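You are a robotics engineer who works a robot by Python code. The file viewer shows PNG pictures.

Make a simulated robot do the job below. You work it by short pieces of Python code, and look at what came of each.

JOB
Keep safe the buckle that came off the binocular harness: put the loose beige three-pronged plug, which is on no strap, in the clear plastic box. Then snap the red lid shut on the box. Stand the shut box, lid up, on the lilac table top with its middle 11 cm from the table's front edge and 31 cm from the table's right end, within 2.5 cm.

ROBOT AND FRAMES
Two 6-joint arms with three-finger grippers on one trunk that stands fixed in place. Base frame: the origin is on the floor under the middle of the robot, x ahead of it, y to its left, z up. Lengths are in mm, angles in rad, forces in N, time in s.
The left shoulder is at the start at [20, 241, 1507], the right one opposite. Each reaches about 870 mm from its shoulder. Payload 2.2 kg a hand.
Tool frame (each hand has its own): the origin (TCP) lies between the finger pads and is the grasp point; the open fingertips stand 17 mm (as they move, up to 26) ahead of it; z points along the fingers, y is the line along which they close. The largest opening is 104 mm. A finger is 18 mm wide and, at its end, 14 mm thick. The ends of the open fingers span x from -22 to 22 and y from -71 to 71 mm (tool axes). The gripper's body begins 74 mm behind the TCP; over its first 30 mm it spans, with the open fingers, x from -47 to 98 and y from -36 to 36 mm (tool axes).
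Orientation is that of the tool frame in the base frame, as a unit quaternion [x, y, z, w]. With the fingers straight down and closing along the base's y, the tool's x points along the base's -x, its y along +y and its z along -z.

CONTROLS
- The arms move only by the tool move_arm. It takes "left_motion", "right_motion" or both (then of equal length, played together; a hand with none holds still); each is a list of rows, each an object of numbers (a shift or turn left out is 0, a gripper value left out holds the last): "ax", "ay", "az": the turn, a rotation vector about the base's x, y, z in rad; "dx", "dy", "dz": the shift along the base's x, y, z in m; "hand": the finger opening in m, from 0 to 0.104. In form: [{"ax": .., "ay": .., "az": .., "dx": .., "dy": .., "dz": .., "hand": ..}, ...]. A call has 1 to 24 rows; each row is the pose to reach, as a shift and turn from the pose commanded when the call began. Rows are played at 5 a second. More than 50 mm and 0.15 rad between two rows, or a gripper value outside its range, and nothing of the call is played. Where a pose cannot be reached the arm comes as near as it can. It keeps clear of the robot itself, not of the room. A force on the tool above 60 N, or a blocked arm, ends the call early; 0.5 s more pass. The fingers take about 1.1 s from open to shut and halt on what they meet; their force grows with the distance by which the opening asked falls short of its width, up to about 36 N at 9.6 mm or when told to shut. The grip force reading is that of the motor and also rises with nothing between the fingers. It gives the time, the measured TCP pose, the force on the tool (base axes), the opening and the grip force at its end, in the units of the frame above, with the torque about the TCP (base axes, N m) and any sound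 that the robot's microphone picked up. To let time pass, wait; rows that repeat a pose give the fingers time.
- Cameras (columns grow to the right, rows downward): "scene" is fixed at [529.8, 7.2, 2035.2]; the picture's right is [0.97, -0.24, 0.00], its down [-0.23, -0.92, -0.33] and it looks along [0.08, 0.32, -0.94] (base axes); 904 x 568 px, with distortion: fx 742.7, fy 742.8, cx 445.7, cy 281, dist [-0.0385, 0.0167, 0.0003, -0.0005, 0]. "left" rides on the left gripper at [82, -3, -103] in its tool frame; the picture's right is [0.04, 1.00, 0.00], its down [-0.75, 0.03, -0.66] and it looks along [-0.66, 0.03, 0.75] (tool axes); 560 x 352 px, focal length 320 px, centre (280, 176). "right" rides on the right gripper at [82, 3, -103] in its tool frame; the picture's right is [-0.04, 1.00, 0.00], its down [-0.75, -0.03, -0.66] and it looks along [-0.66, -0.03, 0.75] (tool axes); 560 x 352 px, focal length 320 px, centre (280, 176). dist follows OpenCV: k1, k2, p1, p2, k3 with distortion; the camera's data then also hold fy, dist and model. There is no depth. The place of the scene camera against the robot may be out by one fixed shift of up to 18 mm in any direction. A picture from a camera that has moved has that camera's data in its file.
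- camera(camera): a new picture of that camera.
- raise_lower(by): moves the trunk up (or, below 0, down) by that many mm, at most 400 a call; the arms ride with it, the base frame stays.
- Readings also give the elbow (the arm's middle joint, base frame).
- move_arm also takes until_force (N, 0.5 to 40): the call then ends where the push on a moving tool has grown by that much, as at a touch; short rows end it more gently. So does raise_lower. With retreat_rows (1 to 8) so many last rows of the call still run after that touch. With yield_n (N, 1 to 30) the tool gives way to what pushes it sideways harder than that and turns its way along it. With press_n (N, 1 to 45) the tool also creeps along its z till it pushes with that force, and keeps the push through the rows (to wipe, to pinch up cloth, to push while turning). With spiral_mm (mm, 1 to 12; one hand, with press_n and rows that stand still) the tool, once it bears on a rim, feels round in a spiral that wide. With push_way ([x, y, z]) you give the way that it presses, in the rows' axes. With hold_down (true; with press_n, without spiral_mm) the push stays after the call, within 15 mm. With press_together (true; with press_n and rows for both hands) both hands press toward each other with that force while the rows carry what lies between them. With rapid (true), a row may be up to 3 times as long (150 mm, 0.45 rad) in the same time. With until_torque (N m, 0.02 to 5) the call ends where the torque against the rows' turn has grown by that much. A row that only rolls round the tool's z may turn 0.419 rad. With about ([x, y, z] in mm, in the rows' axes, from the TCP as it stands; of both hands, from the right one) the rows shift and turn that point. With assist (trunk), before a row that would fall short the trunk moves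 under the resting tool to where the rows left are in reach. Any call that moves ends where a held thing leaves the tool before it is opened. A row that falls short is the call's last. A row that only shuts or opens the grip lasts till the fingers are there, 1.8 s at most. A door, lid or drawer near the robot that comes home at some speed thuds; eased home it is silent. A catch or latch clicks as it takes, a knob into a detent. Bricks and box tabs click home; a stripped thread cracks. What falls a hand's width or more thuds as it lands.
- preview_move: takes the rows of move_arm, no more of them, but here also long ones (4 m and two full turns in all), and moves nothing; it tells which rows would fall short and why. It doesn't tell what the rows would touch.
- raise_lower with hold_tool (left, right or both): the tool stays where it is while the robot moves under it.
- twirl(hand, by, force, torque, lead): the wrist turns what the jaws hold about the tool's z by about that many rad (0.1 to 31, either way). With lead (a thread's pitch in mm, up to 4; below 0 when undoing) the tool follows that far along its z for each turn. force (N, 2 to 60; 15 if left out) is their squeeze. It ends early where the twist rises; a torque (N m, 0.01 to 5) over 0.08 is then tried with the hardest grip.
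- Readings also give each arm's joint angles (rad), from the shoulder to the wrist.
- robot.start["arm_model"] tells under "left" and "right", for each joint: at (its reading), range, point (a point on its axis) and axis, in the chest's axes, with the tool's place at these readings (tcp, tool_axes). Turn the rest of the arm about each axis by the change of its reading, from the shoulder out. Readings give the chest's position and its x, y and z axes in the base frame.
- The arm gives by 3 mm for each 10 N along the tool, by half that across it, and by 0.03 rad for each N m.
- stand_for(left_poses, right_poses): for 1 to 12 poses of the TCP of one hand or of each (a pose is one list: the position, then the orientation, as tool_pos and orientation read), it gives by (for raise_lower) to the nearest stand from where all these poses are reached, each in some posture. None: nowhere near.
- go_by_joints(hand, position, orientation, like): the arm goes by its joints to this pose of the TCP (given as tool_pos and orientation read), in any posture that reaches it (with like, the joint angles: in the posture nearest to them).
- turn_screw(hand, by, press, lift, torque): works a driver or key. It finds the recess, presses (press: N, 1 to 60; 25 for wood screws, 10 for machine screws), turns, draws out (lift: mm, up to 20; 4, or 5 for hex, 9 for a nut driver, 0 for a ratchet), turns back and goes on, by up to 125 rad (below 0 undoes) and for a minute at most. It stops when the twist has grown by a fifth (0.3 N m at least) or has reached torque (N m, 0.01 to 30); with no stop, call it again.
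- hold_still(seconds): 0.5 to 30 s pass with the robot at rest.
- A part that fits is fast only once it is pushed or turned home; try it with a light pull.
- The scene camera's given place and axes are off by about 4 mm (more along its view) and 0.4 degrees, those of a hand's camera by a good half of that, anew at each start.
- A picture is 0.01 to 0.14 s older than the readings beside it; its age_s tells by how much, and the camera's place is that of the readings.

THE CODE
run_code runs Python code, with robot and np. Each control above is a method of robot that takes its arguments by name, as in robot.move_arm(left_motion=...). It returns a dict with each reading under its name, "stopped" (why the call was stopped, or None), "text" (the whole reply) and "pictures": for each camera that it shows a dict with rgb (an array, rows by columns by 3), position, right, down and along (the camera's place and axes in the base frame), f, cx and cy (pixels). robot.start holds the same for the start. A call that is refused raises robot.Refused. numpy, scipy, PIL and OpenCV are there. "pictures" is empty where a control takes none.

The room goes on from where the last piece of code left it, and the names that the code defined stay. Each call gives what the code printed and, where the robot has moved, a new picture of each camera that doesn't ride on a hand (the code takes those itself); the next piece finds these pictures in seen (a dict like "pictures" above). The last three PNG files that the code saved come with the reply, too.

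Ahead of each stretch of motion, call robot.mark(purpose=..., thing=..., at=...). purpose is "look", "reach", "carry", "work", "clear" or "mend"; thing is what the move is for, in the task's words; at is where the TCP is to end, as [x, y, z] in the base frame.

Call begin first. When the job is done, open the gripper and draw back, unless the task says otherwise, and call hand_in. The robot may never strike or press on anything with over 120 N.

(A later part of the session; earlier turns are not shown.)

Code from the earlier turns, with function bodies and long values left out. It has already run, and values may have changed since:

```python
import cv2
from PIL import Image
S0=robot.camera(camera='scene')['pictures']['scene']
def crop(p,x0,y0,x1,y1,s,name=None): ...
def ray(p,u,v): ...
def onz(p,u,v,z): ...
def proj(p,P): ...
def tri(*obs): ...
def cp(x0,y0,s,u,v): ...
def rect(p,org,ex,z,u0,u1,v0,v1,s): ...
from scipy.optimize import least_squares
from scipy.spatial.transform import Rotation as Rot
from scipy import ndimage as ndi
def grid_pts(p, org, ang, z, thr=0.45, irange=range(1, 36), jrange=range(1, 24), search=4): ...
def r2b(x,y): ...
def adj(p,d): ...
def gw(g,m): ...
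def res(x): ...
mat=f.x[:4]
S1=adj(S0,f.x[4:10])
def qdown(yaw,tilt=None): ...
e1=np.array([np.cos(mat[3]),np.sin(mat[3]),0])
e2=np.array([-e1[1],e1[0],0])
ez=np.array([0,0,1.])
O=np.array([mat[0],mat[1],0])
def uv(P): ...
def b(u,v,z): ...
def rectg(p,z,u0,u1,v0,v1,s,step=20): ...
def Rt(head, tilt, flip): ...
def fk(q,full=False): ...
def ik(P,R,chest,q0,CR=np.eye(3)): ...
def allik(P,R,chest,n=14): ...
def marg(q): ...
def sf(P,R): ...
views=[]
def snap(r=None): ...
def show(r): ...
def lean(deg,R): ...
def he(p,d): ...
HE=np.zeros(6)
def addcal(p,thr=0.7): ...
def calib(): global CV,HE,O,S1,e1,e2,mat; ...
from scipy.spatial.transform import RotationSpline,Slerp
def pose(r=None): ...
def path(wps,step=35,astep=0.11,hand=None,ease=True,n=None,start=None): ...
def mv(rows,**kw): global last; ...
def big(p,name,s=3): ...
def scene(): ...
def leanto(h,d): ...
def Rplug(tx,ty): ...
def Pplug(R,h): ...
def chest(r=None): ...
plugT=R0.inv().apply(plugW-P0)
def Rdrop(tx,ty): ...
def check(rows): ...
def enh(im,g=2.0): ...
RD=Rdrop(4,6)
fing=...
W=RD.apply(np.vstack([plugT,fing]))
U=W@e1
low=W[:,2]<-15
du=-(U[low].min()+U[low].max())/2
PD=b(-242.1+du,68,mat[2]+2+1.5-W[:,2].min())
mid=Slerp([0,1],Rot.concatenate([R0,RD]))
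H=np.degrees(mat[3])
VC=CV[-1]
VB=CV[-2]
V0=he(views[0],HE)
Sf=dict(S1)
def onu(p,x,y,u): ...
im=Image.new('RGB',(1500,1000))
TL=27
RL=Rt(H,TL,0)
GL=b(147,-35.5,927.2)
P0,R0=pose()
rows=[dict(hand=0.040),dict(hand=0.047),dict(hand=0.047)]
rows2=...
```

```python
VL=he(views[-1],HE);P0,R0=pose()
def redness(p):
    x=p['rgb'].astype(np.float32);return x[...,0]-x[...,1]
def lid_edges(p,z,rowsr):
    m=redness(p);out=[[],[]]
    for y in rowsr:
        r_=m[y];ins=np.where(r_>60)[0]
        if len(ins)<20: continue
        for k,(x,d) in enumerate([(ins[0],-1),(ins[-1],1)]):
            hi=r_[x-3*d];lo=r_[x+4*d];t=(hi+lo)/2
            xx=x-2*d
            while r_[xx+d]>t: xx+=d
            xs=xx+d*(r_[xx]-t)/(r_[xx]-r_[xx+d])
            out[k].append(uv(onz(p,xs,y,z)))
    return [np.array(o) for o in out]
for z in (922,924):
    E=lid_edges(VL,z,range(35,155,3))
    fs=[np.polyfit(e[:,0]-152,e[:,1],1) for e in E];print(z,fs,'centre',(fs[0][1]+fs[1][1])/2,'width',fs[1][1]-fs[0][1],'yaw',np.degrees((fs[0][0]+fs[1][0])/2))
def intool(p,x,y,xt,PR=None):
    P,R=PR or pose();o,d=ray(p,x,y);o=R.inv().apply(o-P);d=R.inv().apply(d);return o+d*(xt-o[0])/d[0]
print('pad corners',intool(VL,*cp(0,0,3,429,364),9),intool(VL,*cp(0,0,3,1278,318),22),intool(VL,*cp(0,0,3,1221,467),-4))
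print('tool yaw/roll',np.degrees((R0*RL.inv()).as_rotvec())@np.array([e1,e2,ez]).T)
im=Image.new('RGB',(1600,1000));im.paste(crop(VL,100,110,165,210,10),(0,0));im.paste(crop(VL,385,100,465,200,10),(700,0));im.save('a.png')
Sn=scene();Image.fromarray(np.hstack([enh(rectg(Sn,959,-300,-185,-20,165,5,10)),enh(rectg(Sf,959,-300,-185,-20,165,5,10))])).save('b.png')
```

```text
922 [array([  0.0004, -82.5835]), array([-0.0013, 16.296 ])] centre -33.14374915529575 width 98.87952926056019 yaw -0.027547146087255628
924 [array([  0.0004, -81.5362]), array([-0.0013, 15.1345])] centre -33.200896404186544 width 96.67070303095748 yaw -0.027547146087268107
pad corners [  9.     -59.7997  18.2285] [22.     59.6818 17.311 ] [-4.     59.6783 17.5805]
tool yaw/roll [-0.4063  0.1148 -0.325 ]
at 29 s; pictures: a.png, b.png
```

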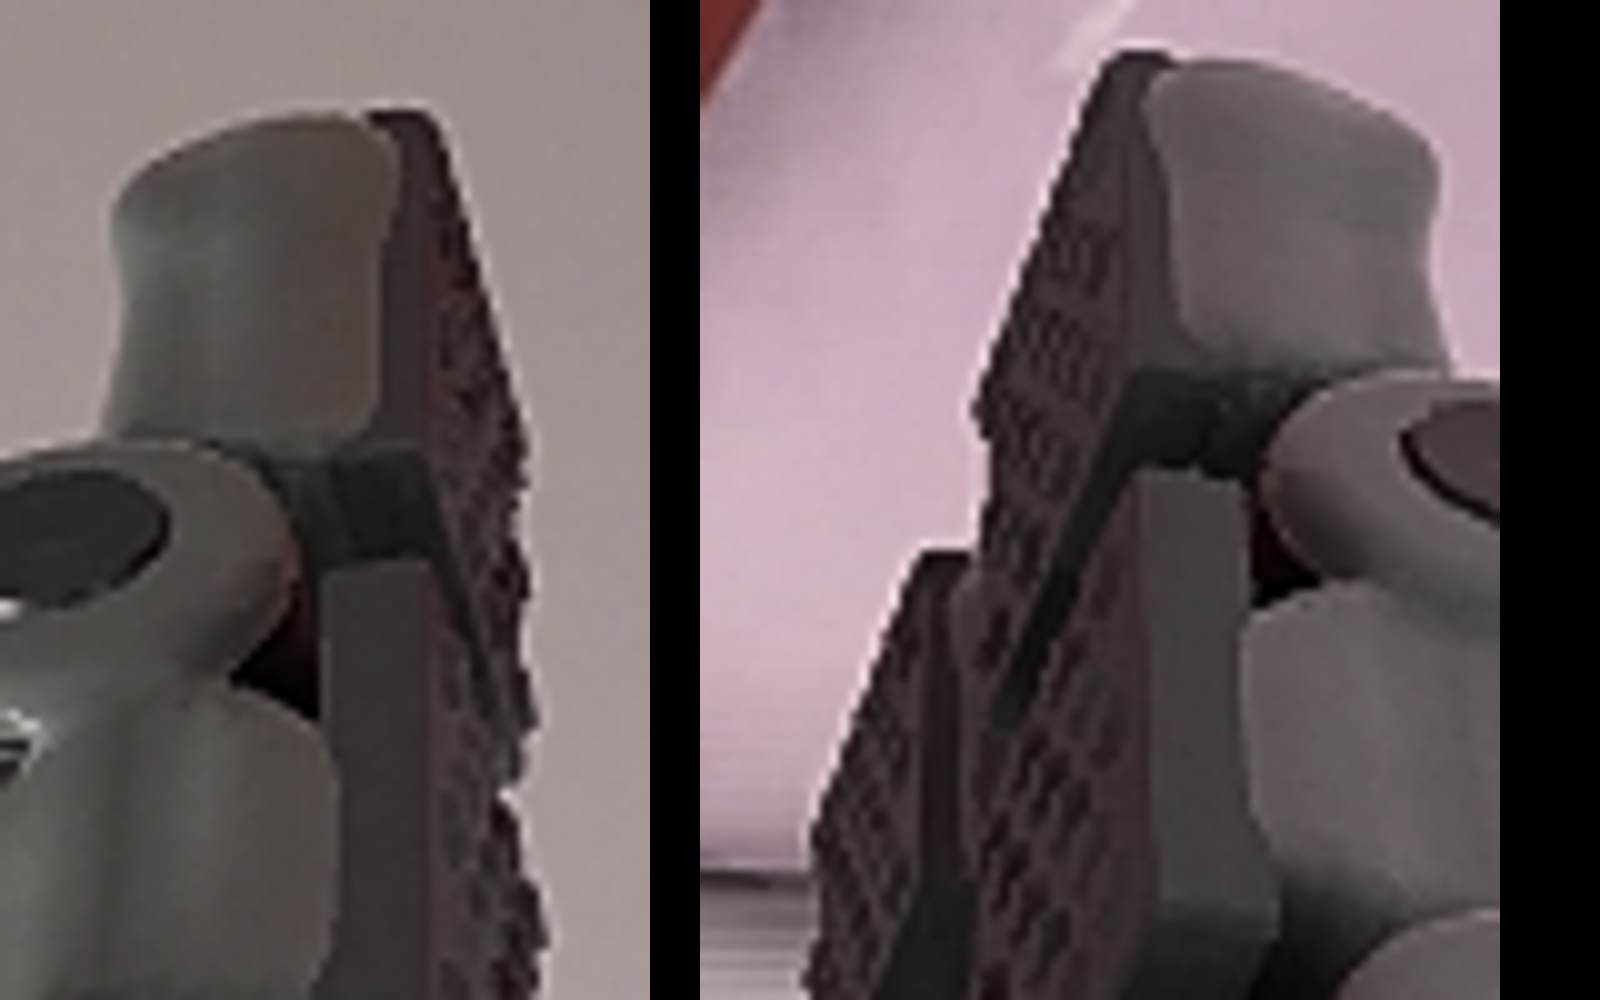

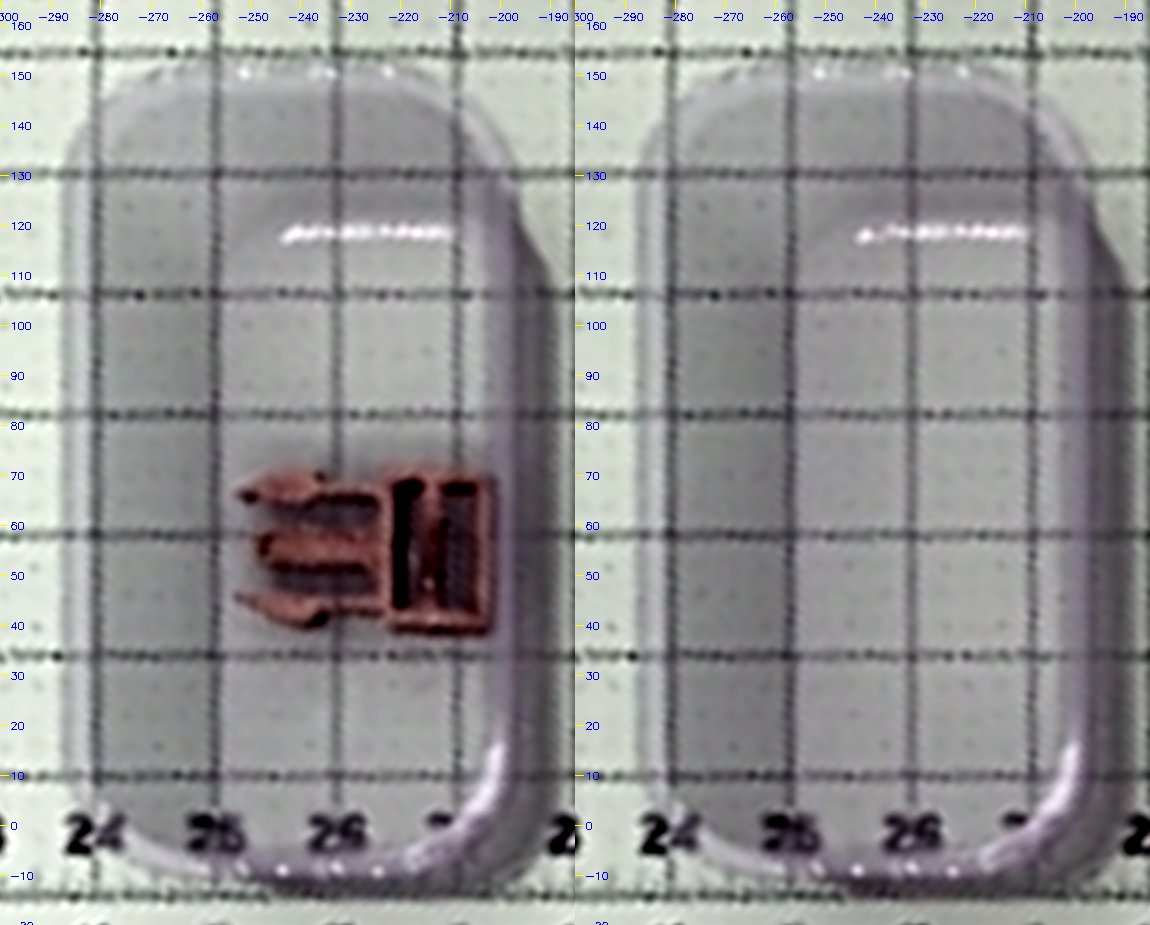

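```python
for pt in [(385+41,105.5),(385+42.5,137),(385+44,147),(385+45.2,193)]: print(intool(VL,*pt,22))
for pt in [(143,121),(142.5,155),(142.5,166),(143,209)]: print(intool(VL,*pt,9))
p2=robot.camera(camera='left');print({k:v for k,v in p2['pictures']['left'].items() if k!='rgb'},p2.get('left_tool_pos'));print({k:v for k,v in views[-1].items() if k!='rgb'})
VL2=he(p2['pictures']['left'],HE)
E=lid_edges(VL2,922,range(35,155,3));fs=[np.polyfit(e[:,0]-152,e[:,1],1) for e in E];print(fs)
Image.fromarray(np.vstack([enh(rectg(q,898.7,100,520,-90,80,3.5,10),1.5) for q in (VL2,Sf)])).save('a.png')
Image.fromarray(np.hstack([rectg(q,921,55,250,-100,30,4,10) for q in (Sn,Sf)])).save('b.png')
```

```text
[22.     59.8758 17.4678]
[22.     52.2197 -6.2487]
[ 22.      50.5713 -12.4593]
[ 22.      42.7686 -35.5558]
[  9.     -59.6597  18.2384]
[  9.     -52.1099  -5.7148]
[  9.     -50.0103 -12.1917]
[  9.     -43.0438 -33.2034]
{'position': array([ 584.3,  274.4, 1013.4]), 'right': array([ 0.6869,  0.7263, -0.0265]), 'down': array([ 0.2915, -0.242 ,  0.9255]), 'along': array([ 0.6657, -0.6434, -0.3779]), 'f': 320.5, 'cx': 280.0, 'cy': 176.0, 'age_s': 0.028} None
{'position': array([ 584.3,  274.4, 1013.4]), 'right': array([ 0.6869,  0.7263, -0.0265]), 'down': array([ 0.2915, -0.242 ,  0.9255]), 'along': array([ 0.6657, -0.6434, -0.3779]), 'f': 320.5, 'cx': 280.0, 'cy': 176.0, 'age_s': 0.028}
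[array([  0.0003, -82.5857]), array([-0.0019, 16.2063])]
at 29 s; pictures: a.png, b.png
```

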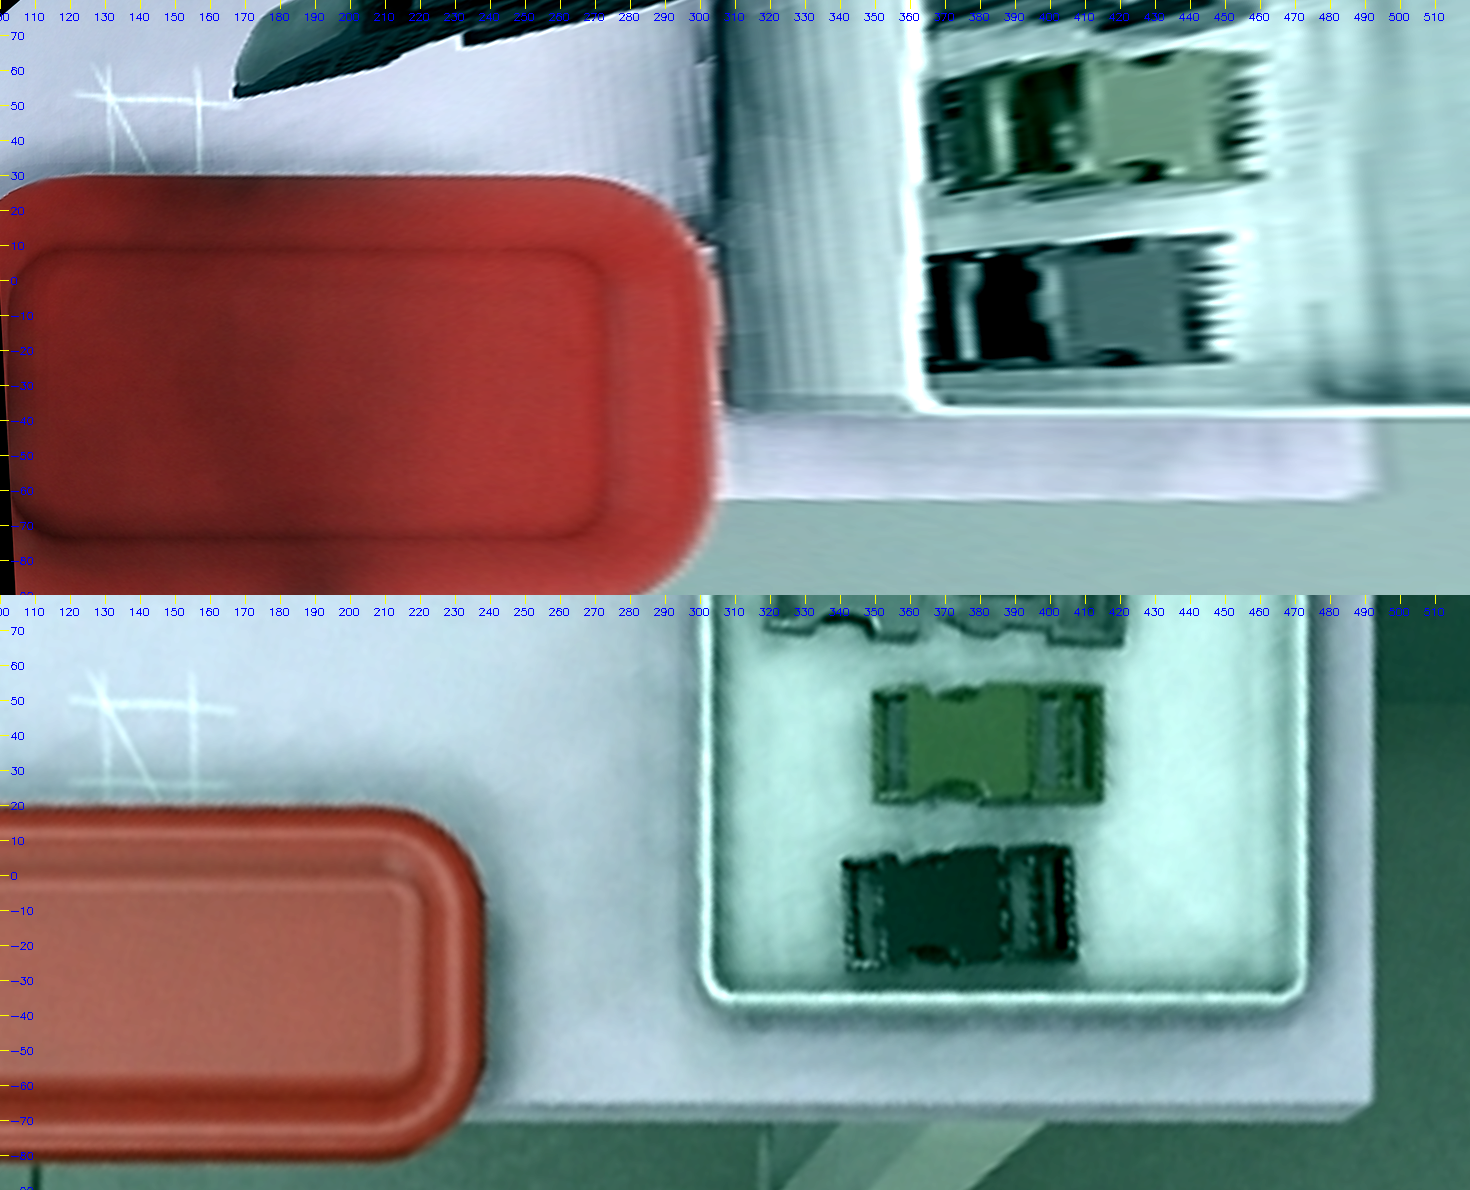

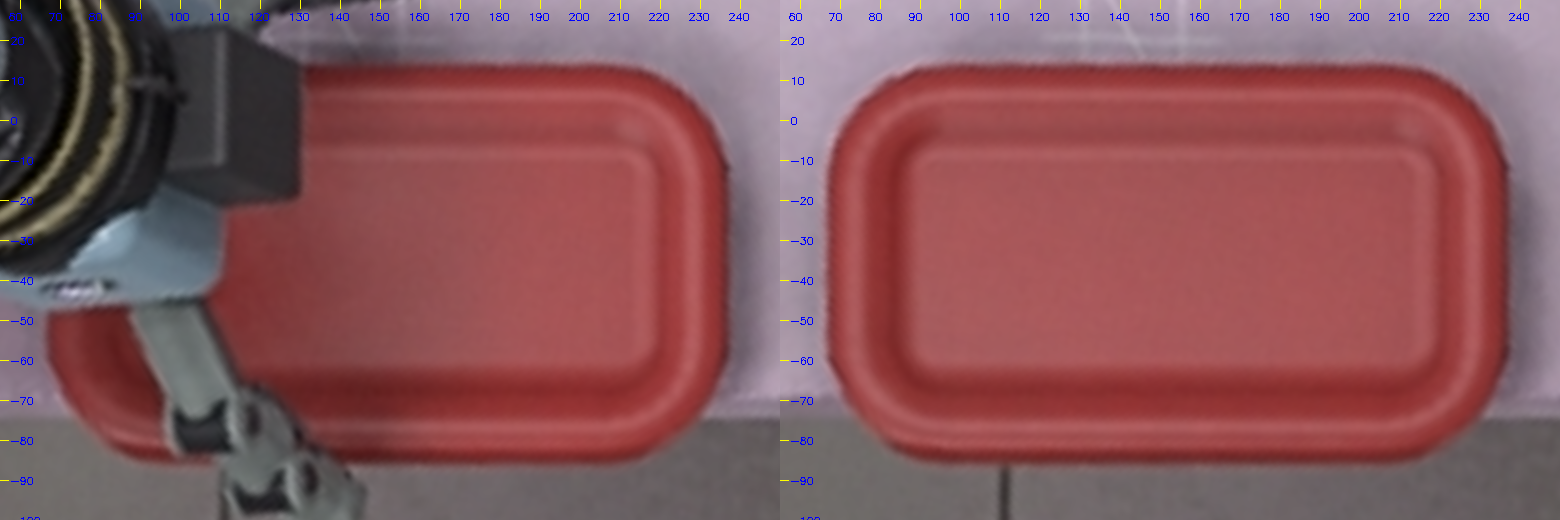

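```python
PR=pose()
for op,pts_ in [(67.5,[(1097,289),(1130,380),(1141,411),(1172,541)]),(47,[(1014,281),(1052,373),(1063,405),(1112,532)]),(33.5,[(963,279),(1005,372),(1018,403),(1073,526)])]:
    X=np.array([intool(VL,*cp(0,0,3,*pt),22) for pt in pts_]);print(op,np.round(X[:,1:],1).tolist(),np.degrees(np.arctan(np.polyfit(X[:,2],X[:,1],1)[0])))
```

```text
67.5 [[35.8, 23.9], [35.1, -0.3], [34.9, -7.1], [32.5, -30.4]] 3.4527614843025027
47 [[24.1, 25.4], [25.5, 0.7], [25.7, -6.5], [26.7, -29.3]] -2.6802438254159107
33.5 [[16.8, 25.4], [19.7, 0.5], [20.3, -6.4], [22.9, -28.6]] -6.449406028902043
at 29 s; pictures: none, as the robot has not moved
```

```python
RL=Rt(H-6.2,TL,0);GL=b(155,-34.0,928.5)
robot.mark(purpose='reach',thing='red lid',at=list(map(float,GL)))
P0,R0=pose()
rows=path([(GL+[0,0,14]-9*e1,RL),(GL,RL)],n=9)
if check(rows):
    mv(rows,until_force=2.5)
    p=snap();big(p,'a.png')
    VL=he(p,HE);E=lid_edges(VL,922,range(15,100,3));print([np.polyfit(e[:,0]-152,e[:,1],1) for e in E])
    print(np.degrees((pose()[1]*RL.inv()).as_rotvec())@np.array([e1,e2,ez]).T)
```

```text
1.13/-1.62 1.11/-1.62 1.08/-1.61 1.05/-1.59 1.02/-1.57 0.99/-1.55 0.96/-1.53 0.93/-1.51 0.93/-1.51
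9 every row is in reach
{'stopped': None, 'time': 31.4, 'left_tool_pos': [685.7, 174.4, 929.1], 'left_orientation': [0.421, 0.877, -0.099, 0.209], 'left_contact_force': [-1.1, 0.0, -0.2], 'left_torque': [-0.01, 0.02, 0.03], 'left_opening': 103.7, 'left_finger_force': 0.1, 'left_joint angles': [0.904, 0.012, 0.0, 0.942, 0.372, -1.515, -0.867], 'chest position': [8.6, 0.8, 1268.2]}
uv [154.1 -35.6 929.1]
[array([ -0.1248, -90.44  ]), array([ 0.0468, 17.1851])]
[0.1603 0.2398 0.0941]
at 31 s; pictures: scene, a.png
```

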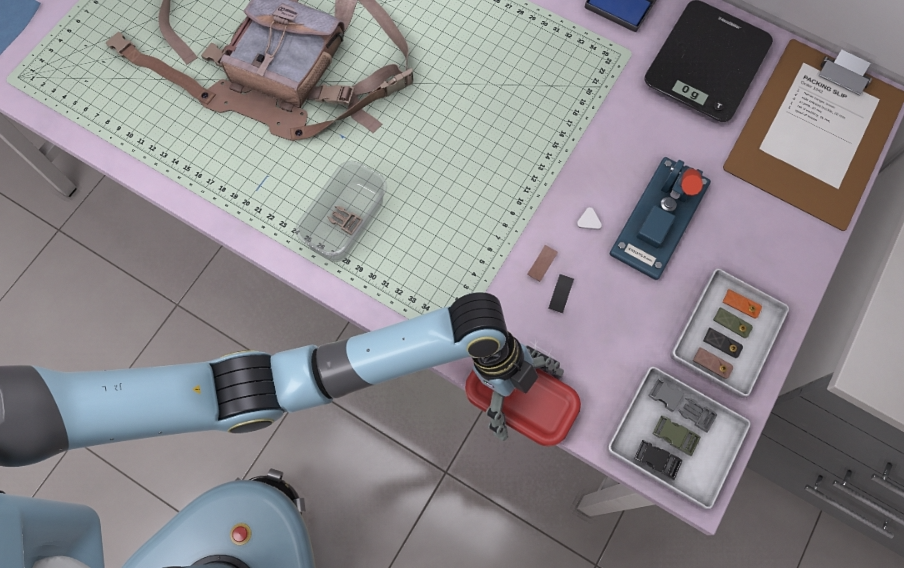

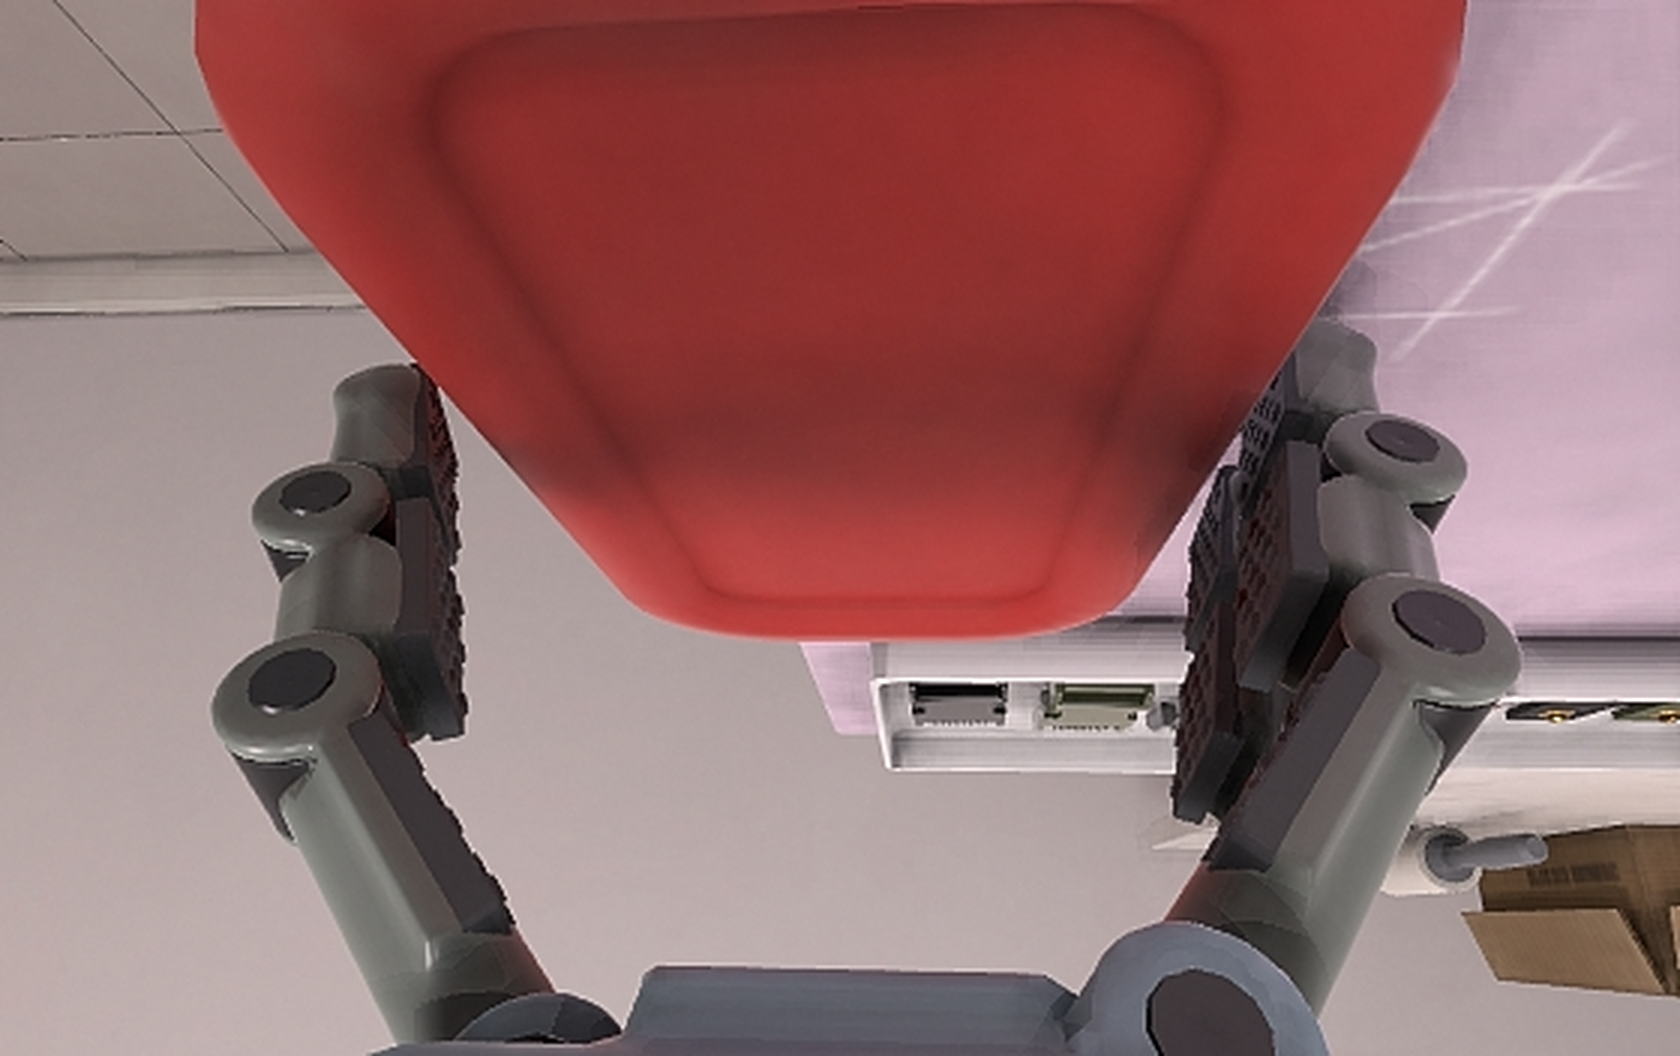

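```python
def lidfit(VL,z=922):
    E=lid_edges(VL,z,list(range(70,104,2))+list(range(120,190,3)))
    fs=[np.polyfit(e[:,0]-152,e[:,1],1) for e in E];print(fs,[np.std(np.polyval(f,e[:,0]-152)-e[:,1]).round(2) for f,e in zip(fs,E)],'centre',(fs[0][1]+fs[1][1])/2,'width',fs[1][1]-fs[0][1],'yaw',np.degrees((fs[0][0]+fs[1][0])/2))
    return (fs[0][1]+fs[1][1])/2
vc=lidfit(VL)
Vpre=VL;PRpre=pose()
dv=np.clip((vc-0.8)-uv(pose()[0])[1],-2.5,2.5);print(dv)
d=dv*e2/1000
robot.mark(purpose='reach',thing='red lid',at=list(map(float,pose()[0]+dv*e2)))
mv([dict(dx=d[0],dy=d[1],hand=h) for h in (0.099,0.095,0.091,0.086,0.081)])
p=snap();big(p,'a.png');VL=he(p,HE);lidfit(VL)
```

```text
[array([  0.0023, -84.5038]), array([-0.0619, 11.6306])] [np.float64(0.44), np.float64(3.64)] centre -36.43656582656593 width 96.13437526593965 yaw -1.706439100836699
-1.6089313912515735
{'stopped': None, 'time': 32.8, 'left_tool_pos': [683.7, 172.3, 929.3], 'left_orientation': [0.421, 0.877, -0.099, 0.21], 'left_contact_force': [-1.3, 0.2, 2.2], 'left_torque': [0.0, -0.06, 0.02], 'left_opening': 96.6, 'left_finger_force': 33.8, 'left_joint angles': [0.897, 0.012, 0.0, 0.956, 0.37, -1.518, -0.866], 'chest position': [8.3, 0.8, 1268.2]}
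uv [154.1 -38.5 929.3]
[array([  0.0185, -86.8535]), array([-0.0536,  9.6596])] [np.float64(1.92), np.float64(4.07)] centre -38.596921896387485 width 96.51312269762258 yaw -1.0046874901454974
at 33 s; pictures: scene, a.png
```

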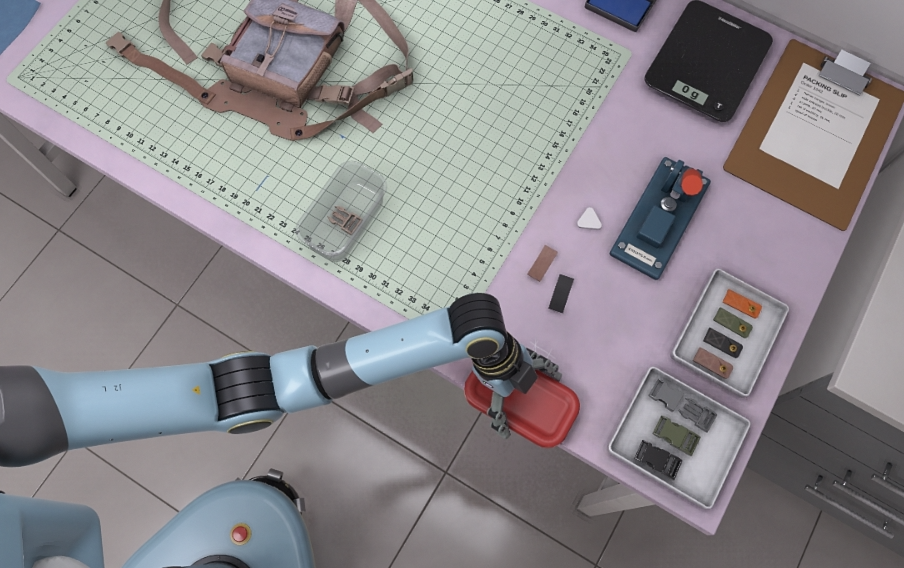

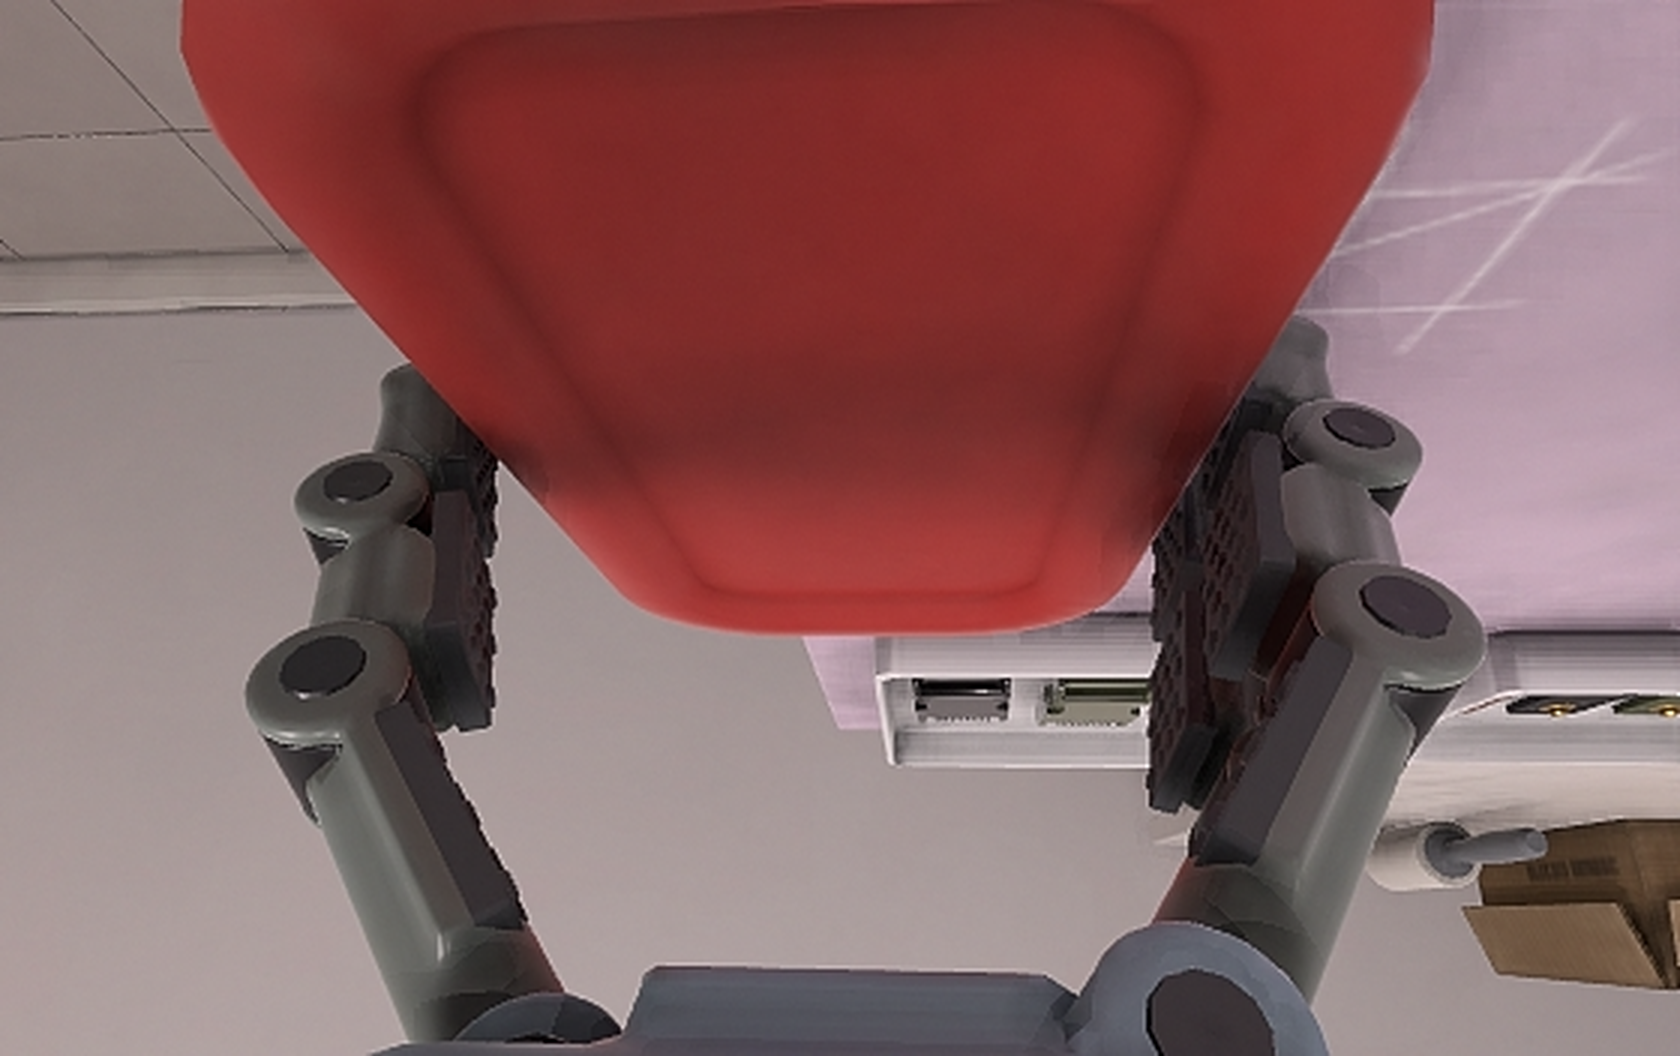

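```python
Vg=VL;PRg=pose()
def contour(p,seed,step=3,thr=0.5):
    x=p['rgb'].astype(np.float32)+4
    ch_=(x[...,0]-0.5*(x[...,1]+x[...,2]))/x[...,0]
    m=(ch_>0.42).astype(np.uint8);m=cv2.morphologyEx(m,cv2.MORPH_OPEN,np.ones((3,3),np.uint8))
    lab,n=ndi.label(m);k=lab[int(seed[1]),int(seed[0])];m=ndi.binary_fill_holes(lab==k).astype(np.uint8)
    cs=max(cv2.findContours(m,cv2.RETR_EXTERNAL,cv2.CHAIN_APPROX_NONE)[0],key=len)[:,0].astype(float)
    sm=ndi.gaussian_filter(m.astype(float),2);gy,gx=np.gradient(sm);out=[];Hh,Ww=m.shape
    ts=np.arange(-4,4.01,0.25)
    for c_ in cs[::step]:
        xi,yi=int(c_[0]),int(c_[1])
        if xi<5 or yi<3 or xi>Ww-6 or yi>Hh-6: continue
        n_=-np.array([gx[yi,xi],gy[yi,xi]]);n_/=np.linalg.norm(n_)+1e-9
        S=np.array([ndi.map_coordinates(x[...,j],[c_[1]+ts*n_[1],c_[0]+ts*n_[0]],order=1,mode='nearest') for j in range(3)]).T
        a,bb=S[6:10].mean(0),S[-4:].mean(0)
        if bb.mean()<75: continue   # dark background: a finger
        w=(S[:,1]-a[1])/(bb[1]-a[1]+1e-6)
        if bb[1]-a[1]<25: continue
        j=np.argmax((w>thr)&(ts>-2))
        if j==0: continue
        t=ts[j-1]+0.25*(thr-w[j-1])/(w[j]-w[j-1]+1e-9);out.append(c_+t*n_)
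    return np.array(out)
def rays(p,C):
    r_=[ray(p,*c_) for c_ in C];return r_[0][0],np.array([d for o,d in r_])
def sdf(X,sh):
    a,bb,rc,re,h=sh   # lid frame: z=0 at the top
    q=np.abs(X[...,:2])-[a-rc,bb-rc]
    d2=np.linalg.norm(np.maximum(q,0),axis=-1)+np.minimum(q.max(-1),0)-rc
    w=np.stack([d2+re,X[...,2]+re],-1)
    d=np.linalg.norm(np.maximum(w,0),axis=-1)+np.minimum(w.max(-1),0)-re
    return np.maximum(d,-h-X[...,2])
def silres(o,D,P,R,sh):
    o=R.inv().apply(o-P);D=R.inv().apply(D);t0=-(D@o)
    lo=np.maximum(t0-130,1);hi=t0+130
    for _ in range(38):
        m1=lo+(hi-lo)*0.382;m2=lo+(hi-lo)*0.618
        f1=sdf(o+D*m1[:,None],sh);f2=sdf(o+D*m2[:,None],sh)
        hi=np.where(f1<f2,m2,hi);lo=np.where(f1<f2,lo,m1)
    return sdf(o+D*lo[:,None],sh),lo
def lidpose(x): return b(x[0],x[1],x[2]),Rot.from_euler('z',mat[3]+x[3])*Rot.from_rotvec([x[4],x[5],0])
Vh=VL2
sets=[]
for q in (Sf,V0,CV[1],Vh,Vpre):
    sd=proj(q,b(150,-20,925))[0];C=contour(q,sd,3);sets.append((q,C,*rays(q,C)));print(len(C))
def res(x):
    sh=[x[3],x[4],x[5],x[6],x[7]];r=[]
    for k,(q,C,o,D) in enumerate(sets):
        off=x[9+3*(k-1):12+3*(k-1)] if k else np.zeros(3)
        P,R=lidpose([x[0],x[1],x[2],x[8],0,0]);d,t=silres(o+off[0]*e1+off[1]*e2+off[2]*ez,D,P,R,sh);r+=list(d/t*q['f']/0.3)
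        r+=list(off/([1,1,0.5] if k<3 else [2,2,0.8]))
    return np.array(r)
x0=np.r_[152,-35.5,925,84.3,49.4,30,3.5,15,0,np.zeros(12)]
f=least_squares(res,x0,loss='cauchy',x_scale=np.r_[np.ones(8),0.01,np.ones(12)],diff_step=None,jac='3-point',max_nfev=30)
print(f.x[:9],f.x[9:].reshape(-1,3),np.median(np.abs(f.fun))*0.3)
SH=f.x[3:8];LID0=f.x.copy()
```

```text
90
94
59
152
171
[151.9221 -35.1665 924.5377  85.5119  48.8942  31.2621   2.1504  16.3662  -0.0008] [[-0.4926  1.2315  2.7145]
 [15.0651 -1.0426 -7.3722]
 [-0.1754 -2.0957 -0.0604]
 [-0.2162 -0.6092  0.0169]] 0.11604709240674925
at 33 s; pictures: none, as the robot has not moved
```

```python
sets=[sets[0],sets[1],sets[3],sets[4]]
def res(x):
    sh=[x[3],x[4],x[5],x[6],x[7]];r=[(x[7]-15)/1.0,(x[2]-924.8)/0.7]
    for k,(q,C,o,D) in enumerate(sets):
        off=x[9+3*(k-1):12+3*(k-1)] if k else np.zeros(3)
        P,R=lidpose([x[0],x[1],x[2],x[8],0,0]);d,t=silres(o+off[0]*e1+off[1]*e2+off[2]*ez,D,P,R,sh);r+=list(d/t*q['f']/0.3)
        r+=list(off/[2,2,1])
    return np.array(r)
x0=np.r_[152,-35.5,925,84.3,49.4,30,3.5,15,0,np.zeros(9)]
f=least_squares(res,x0,loss='soft_l1',x_scale=np.r_[np.ones(8),0.01,np.ones(9)],jac='3-point',max_nfev=20)
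f=least_squares(res,f.x,loss='cauchy',x_scale=np.r_[np.ones(8),0.01,np.ones(9)],jac='3-point',max_nfev=20)
print(f.x[:9],f.x[9:].reshape(-1,3),np.median(np.abs(f.fun))*0.3)
SH=f.x[3:8];LID0=f.x.copy()
def fitlid(q,x0,seed,name=None,free=range(6),step=3):
    C=contour(q,seed,step);o,D=rays(q,C);x0=np.array(x0,float);free=list(free)
    def r(y):
        x=x0.copy();x[free]=y;d,t=silres(o,D,*lidpose(x),SH);return d/t*q['f']/0.3
    sc=np.array([1,1,1,.01,.01,.01])[free]
    f=least_squares(r,x0[free],loss='soft_l1',x_scale=sc,jac='3-point');f=least_squares(r,f.x,loss='cauchy',x_scale=sc,jac='3-point')
    x=x0.copy();x[free]=f.x;print('lid',x[:3],np.degrees(x[3:]),'n',len(C),'med',np.median(np.abs(f.fun))*0.3)
    if name:
        x0_,y0_=np.maximum(C.min(0)-15,0).astype(int);x1_,y1_=(C.max(0)+15).astype(int);s=max(2,int(1100/(x1_-x0_)))
        im=np.array(crop(q,x0_,y0_,x1_,y1_,s))
        for c_,e_ in zip(C,f.fun): cv2.circle(im,(int((c_[0]-x0_+.5)*s),int((c_[1]-y0_+.5)*s)),3,(0,255,0) if abs(e_)<2 else (0,0,255),-1)
        Image.fromarray(im).save(name)
    return x
def inhand(x,PR):
    P,R=lidpose(x);return PR[1].inv().apply(P-PR[0]),PR[1].inv()*R
xg=fitlid(Vg,[152,-38,925,0,0,0],(280,100),'a.png')
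xp=fitlid(Vpre,[152,-35,925,0,0,0],(280,100))
LT=inhand(xg,PRg);print(LT[0])
Sn=scene();xs=fitlid(Sn,[152,-38,LID0[2],0,0,0],proj(Sn,b(200,-40,925))[0],'b.png',[0,1,3],1)
```

```text
[151.9092 -34.8882 924.6227  85.4657  48.3799  31.4109   1.0671  21.6609  -0.0008] [[ 0.3323  1.5534  2.3461]
 [ 0.7768 -1.7956 -0.0972]
 [ 0.3033 -0.3777  0.1649]] 0.11039030875801827
lid [151.5294 -36.6787 925.3398] [ 0.1801 -0.186  -0.1037] n 152 med 0.11612488804131184
lid [151.4847 -34.3794 924.4305] [-0.0563 -0.213  -0.0292] n 171 med 0.15469214631504655
[4.2859 1.5472 2.2749]
lid [152.0758 -37.7039 924.6227] [0.3211 0.     0.    ] n 154 med 0.11987003190672378
at 33 s; pictures: a.png, b.png
```

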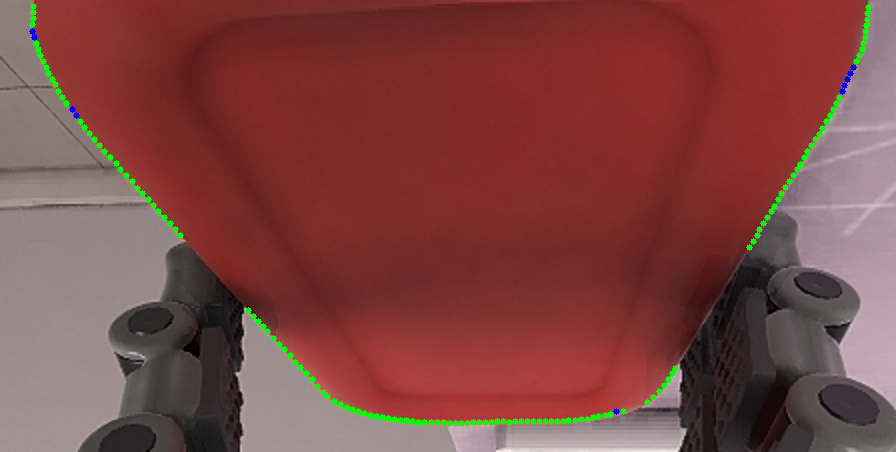

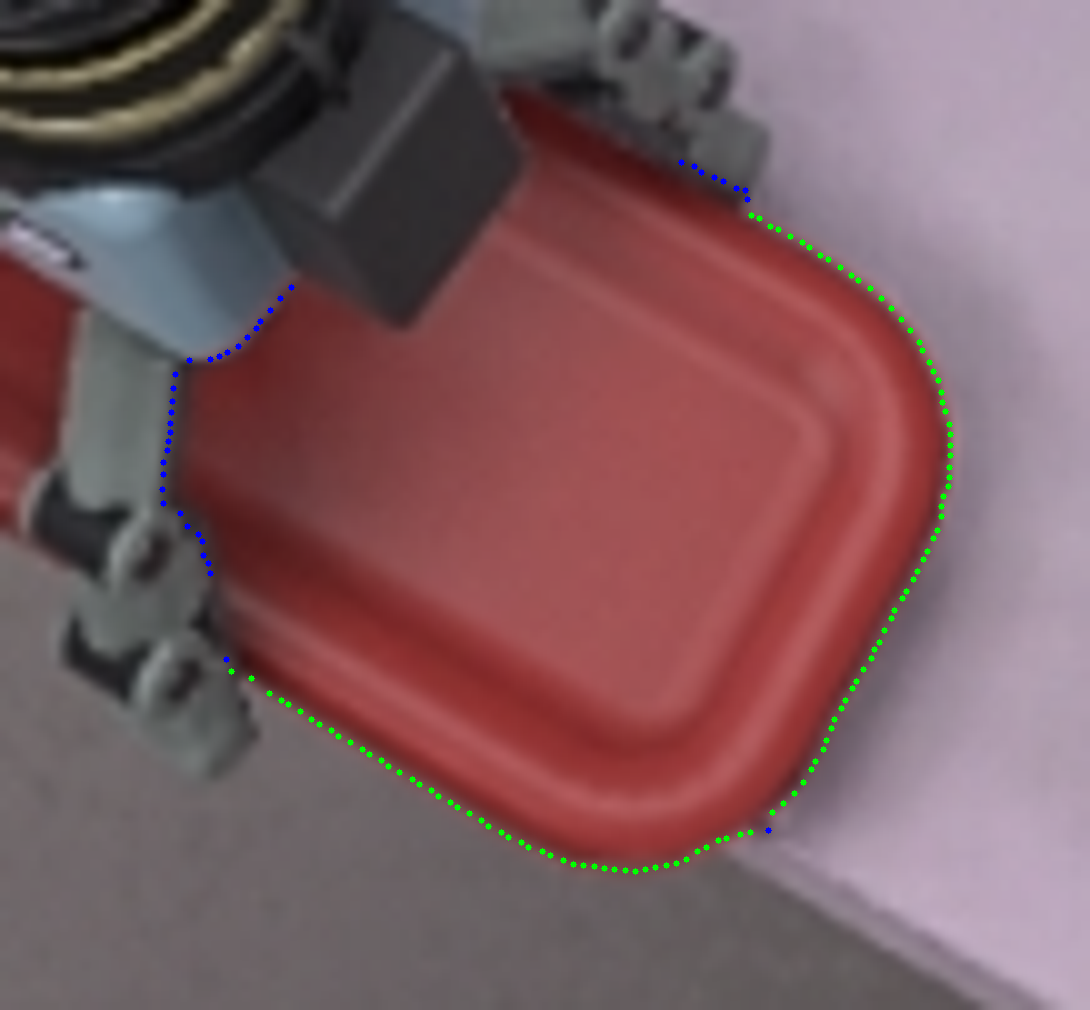

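```python
def tool_for(x,LT):
    P,R=lidpose(x);Rt_=R*LT[1].inv();return P-Rt_.apply(LT[0]),Rt_
BOX=np.array([-242.0,71.2]);d2r=np.radians
wps=[tool_for(x,LT) for x in ([148,-35,955,d2r(2),0,0],[90,-20,995,d2r(16),0,0],[-70,22,1012,d2r(50),0,0],[-200,60,1010,d2r(82),0,0],[BOX[0],BOX[1],998,d2r(90),0,0])]
rows=path(wps,step=28,astep=0.1)
if check(rows):
    robot.mark(purpose='carry',thing='red lid',at=list(map(float,tool_for([BOX[0],BOX[1],966,d2r(90),0,0],LT)[0])))
    mv(rows)
    p=snap();big(p,'a.png')
    Sn=scene();crop(Sn,270,130,410,280,7,'b.png')
```

```text
0.96/-1.53 0.99/-1.55 1.02/-1.58 1.07/-1.61 1.18/-1.67 1.31/-1.72 1.41/-1.76 1.50/-1.78 1.57/-1.80 1.64/-1.81 1.70/-1.82 1.74/-1.82 1.77/-1.82 1.80/-1.81 1.81/-1.81 1.83/-1.80 1.83/-1.79 1.83/-1.77 1.83/-1.75 1.83/-1.72 1.82/-1.71 1.82/-1.70
22 every row is in reach
{'stopped': 'stopped in row 8 (left hand): the held thing left the tool; the commanded pose is now the measured one', 'time': 34.7, 'left_tool_pos': [659.2, 219.0, 994.0], 'left_orientation': [0.313, 0.92, -0.071, 0.222], 'left_contact_force': [0.4, -1.0, -0.5], 'left_torque': [0.02, 0.02, 0.02], 'left_opening': 81.1, 'left_finger_force': 0.1, 'left_joint angles': [0.819, 0.084, 0.0, 1.319, 0.356, -1.717, -0.583], 'chest position': [10.1, -1.8, 1268.9]}
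uv [103.8 -23.  994. ]
at 35 s; pictures: scene, a.png, b.png
```

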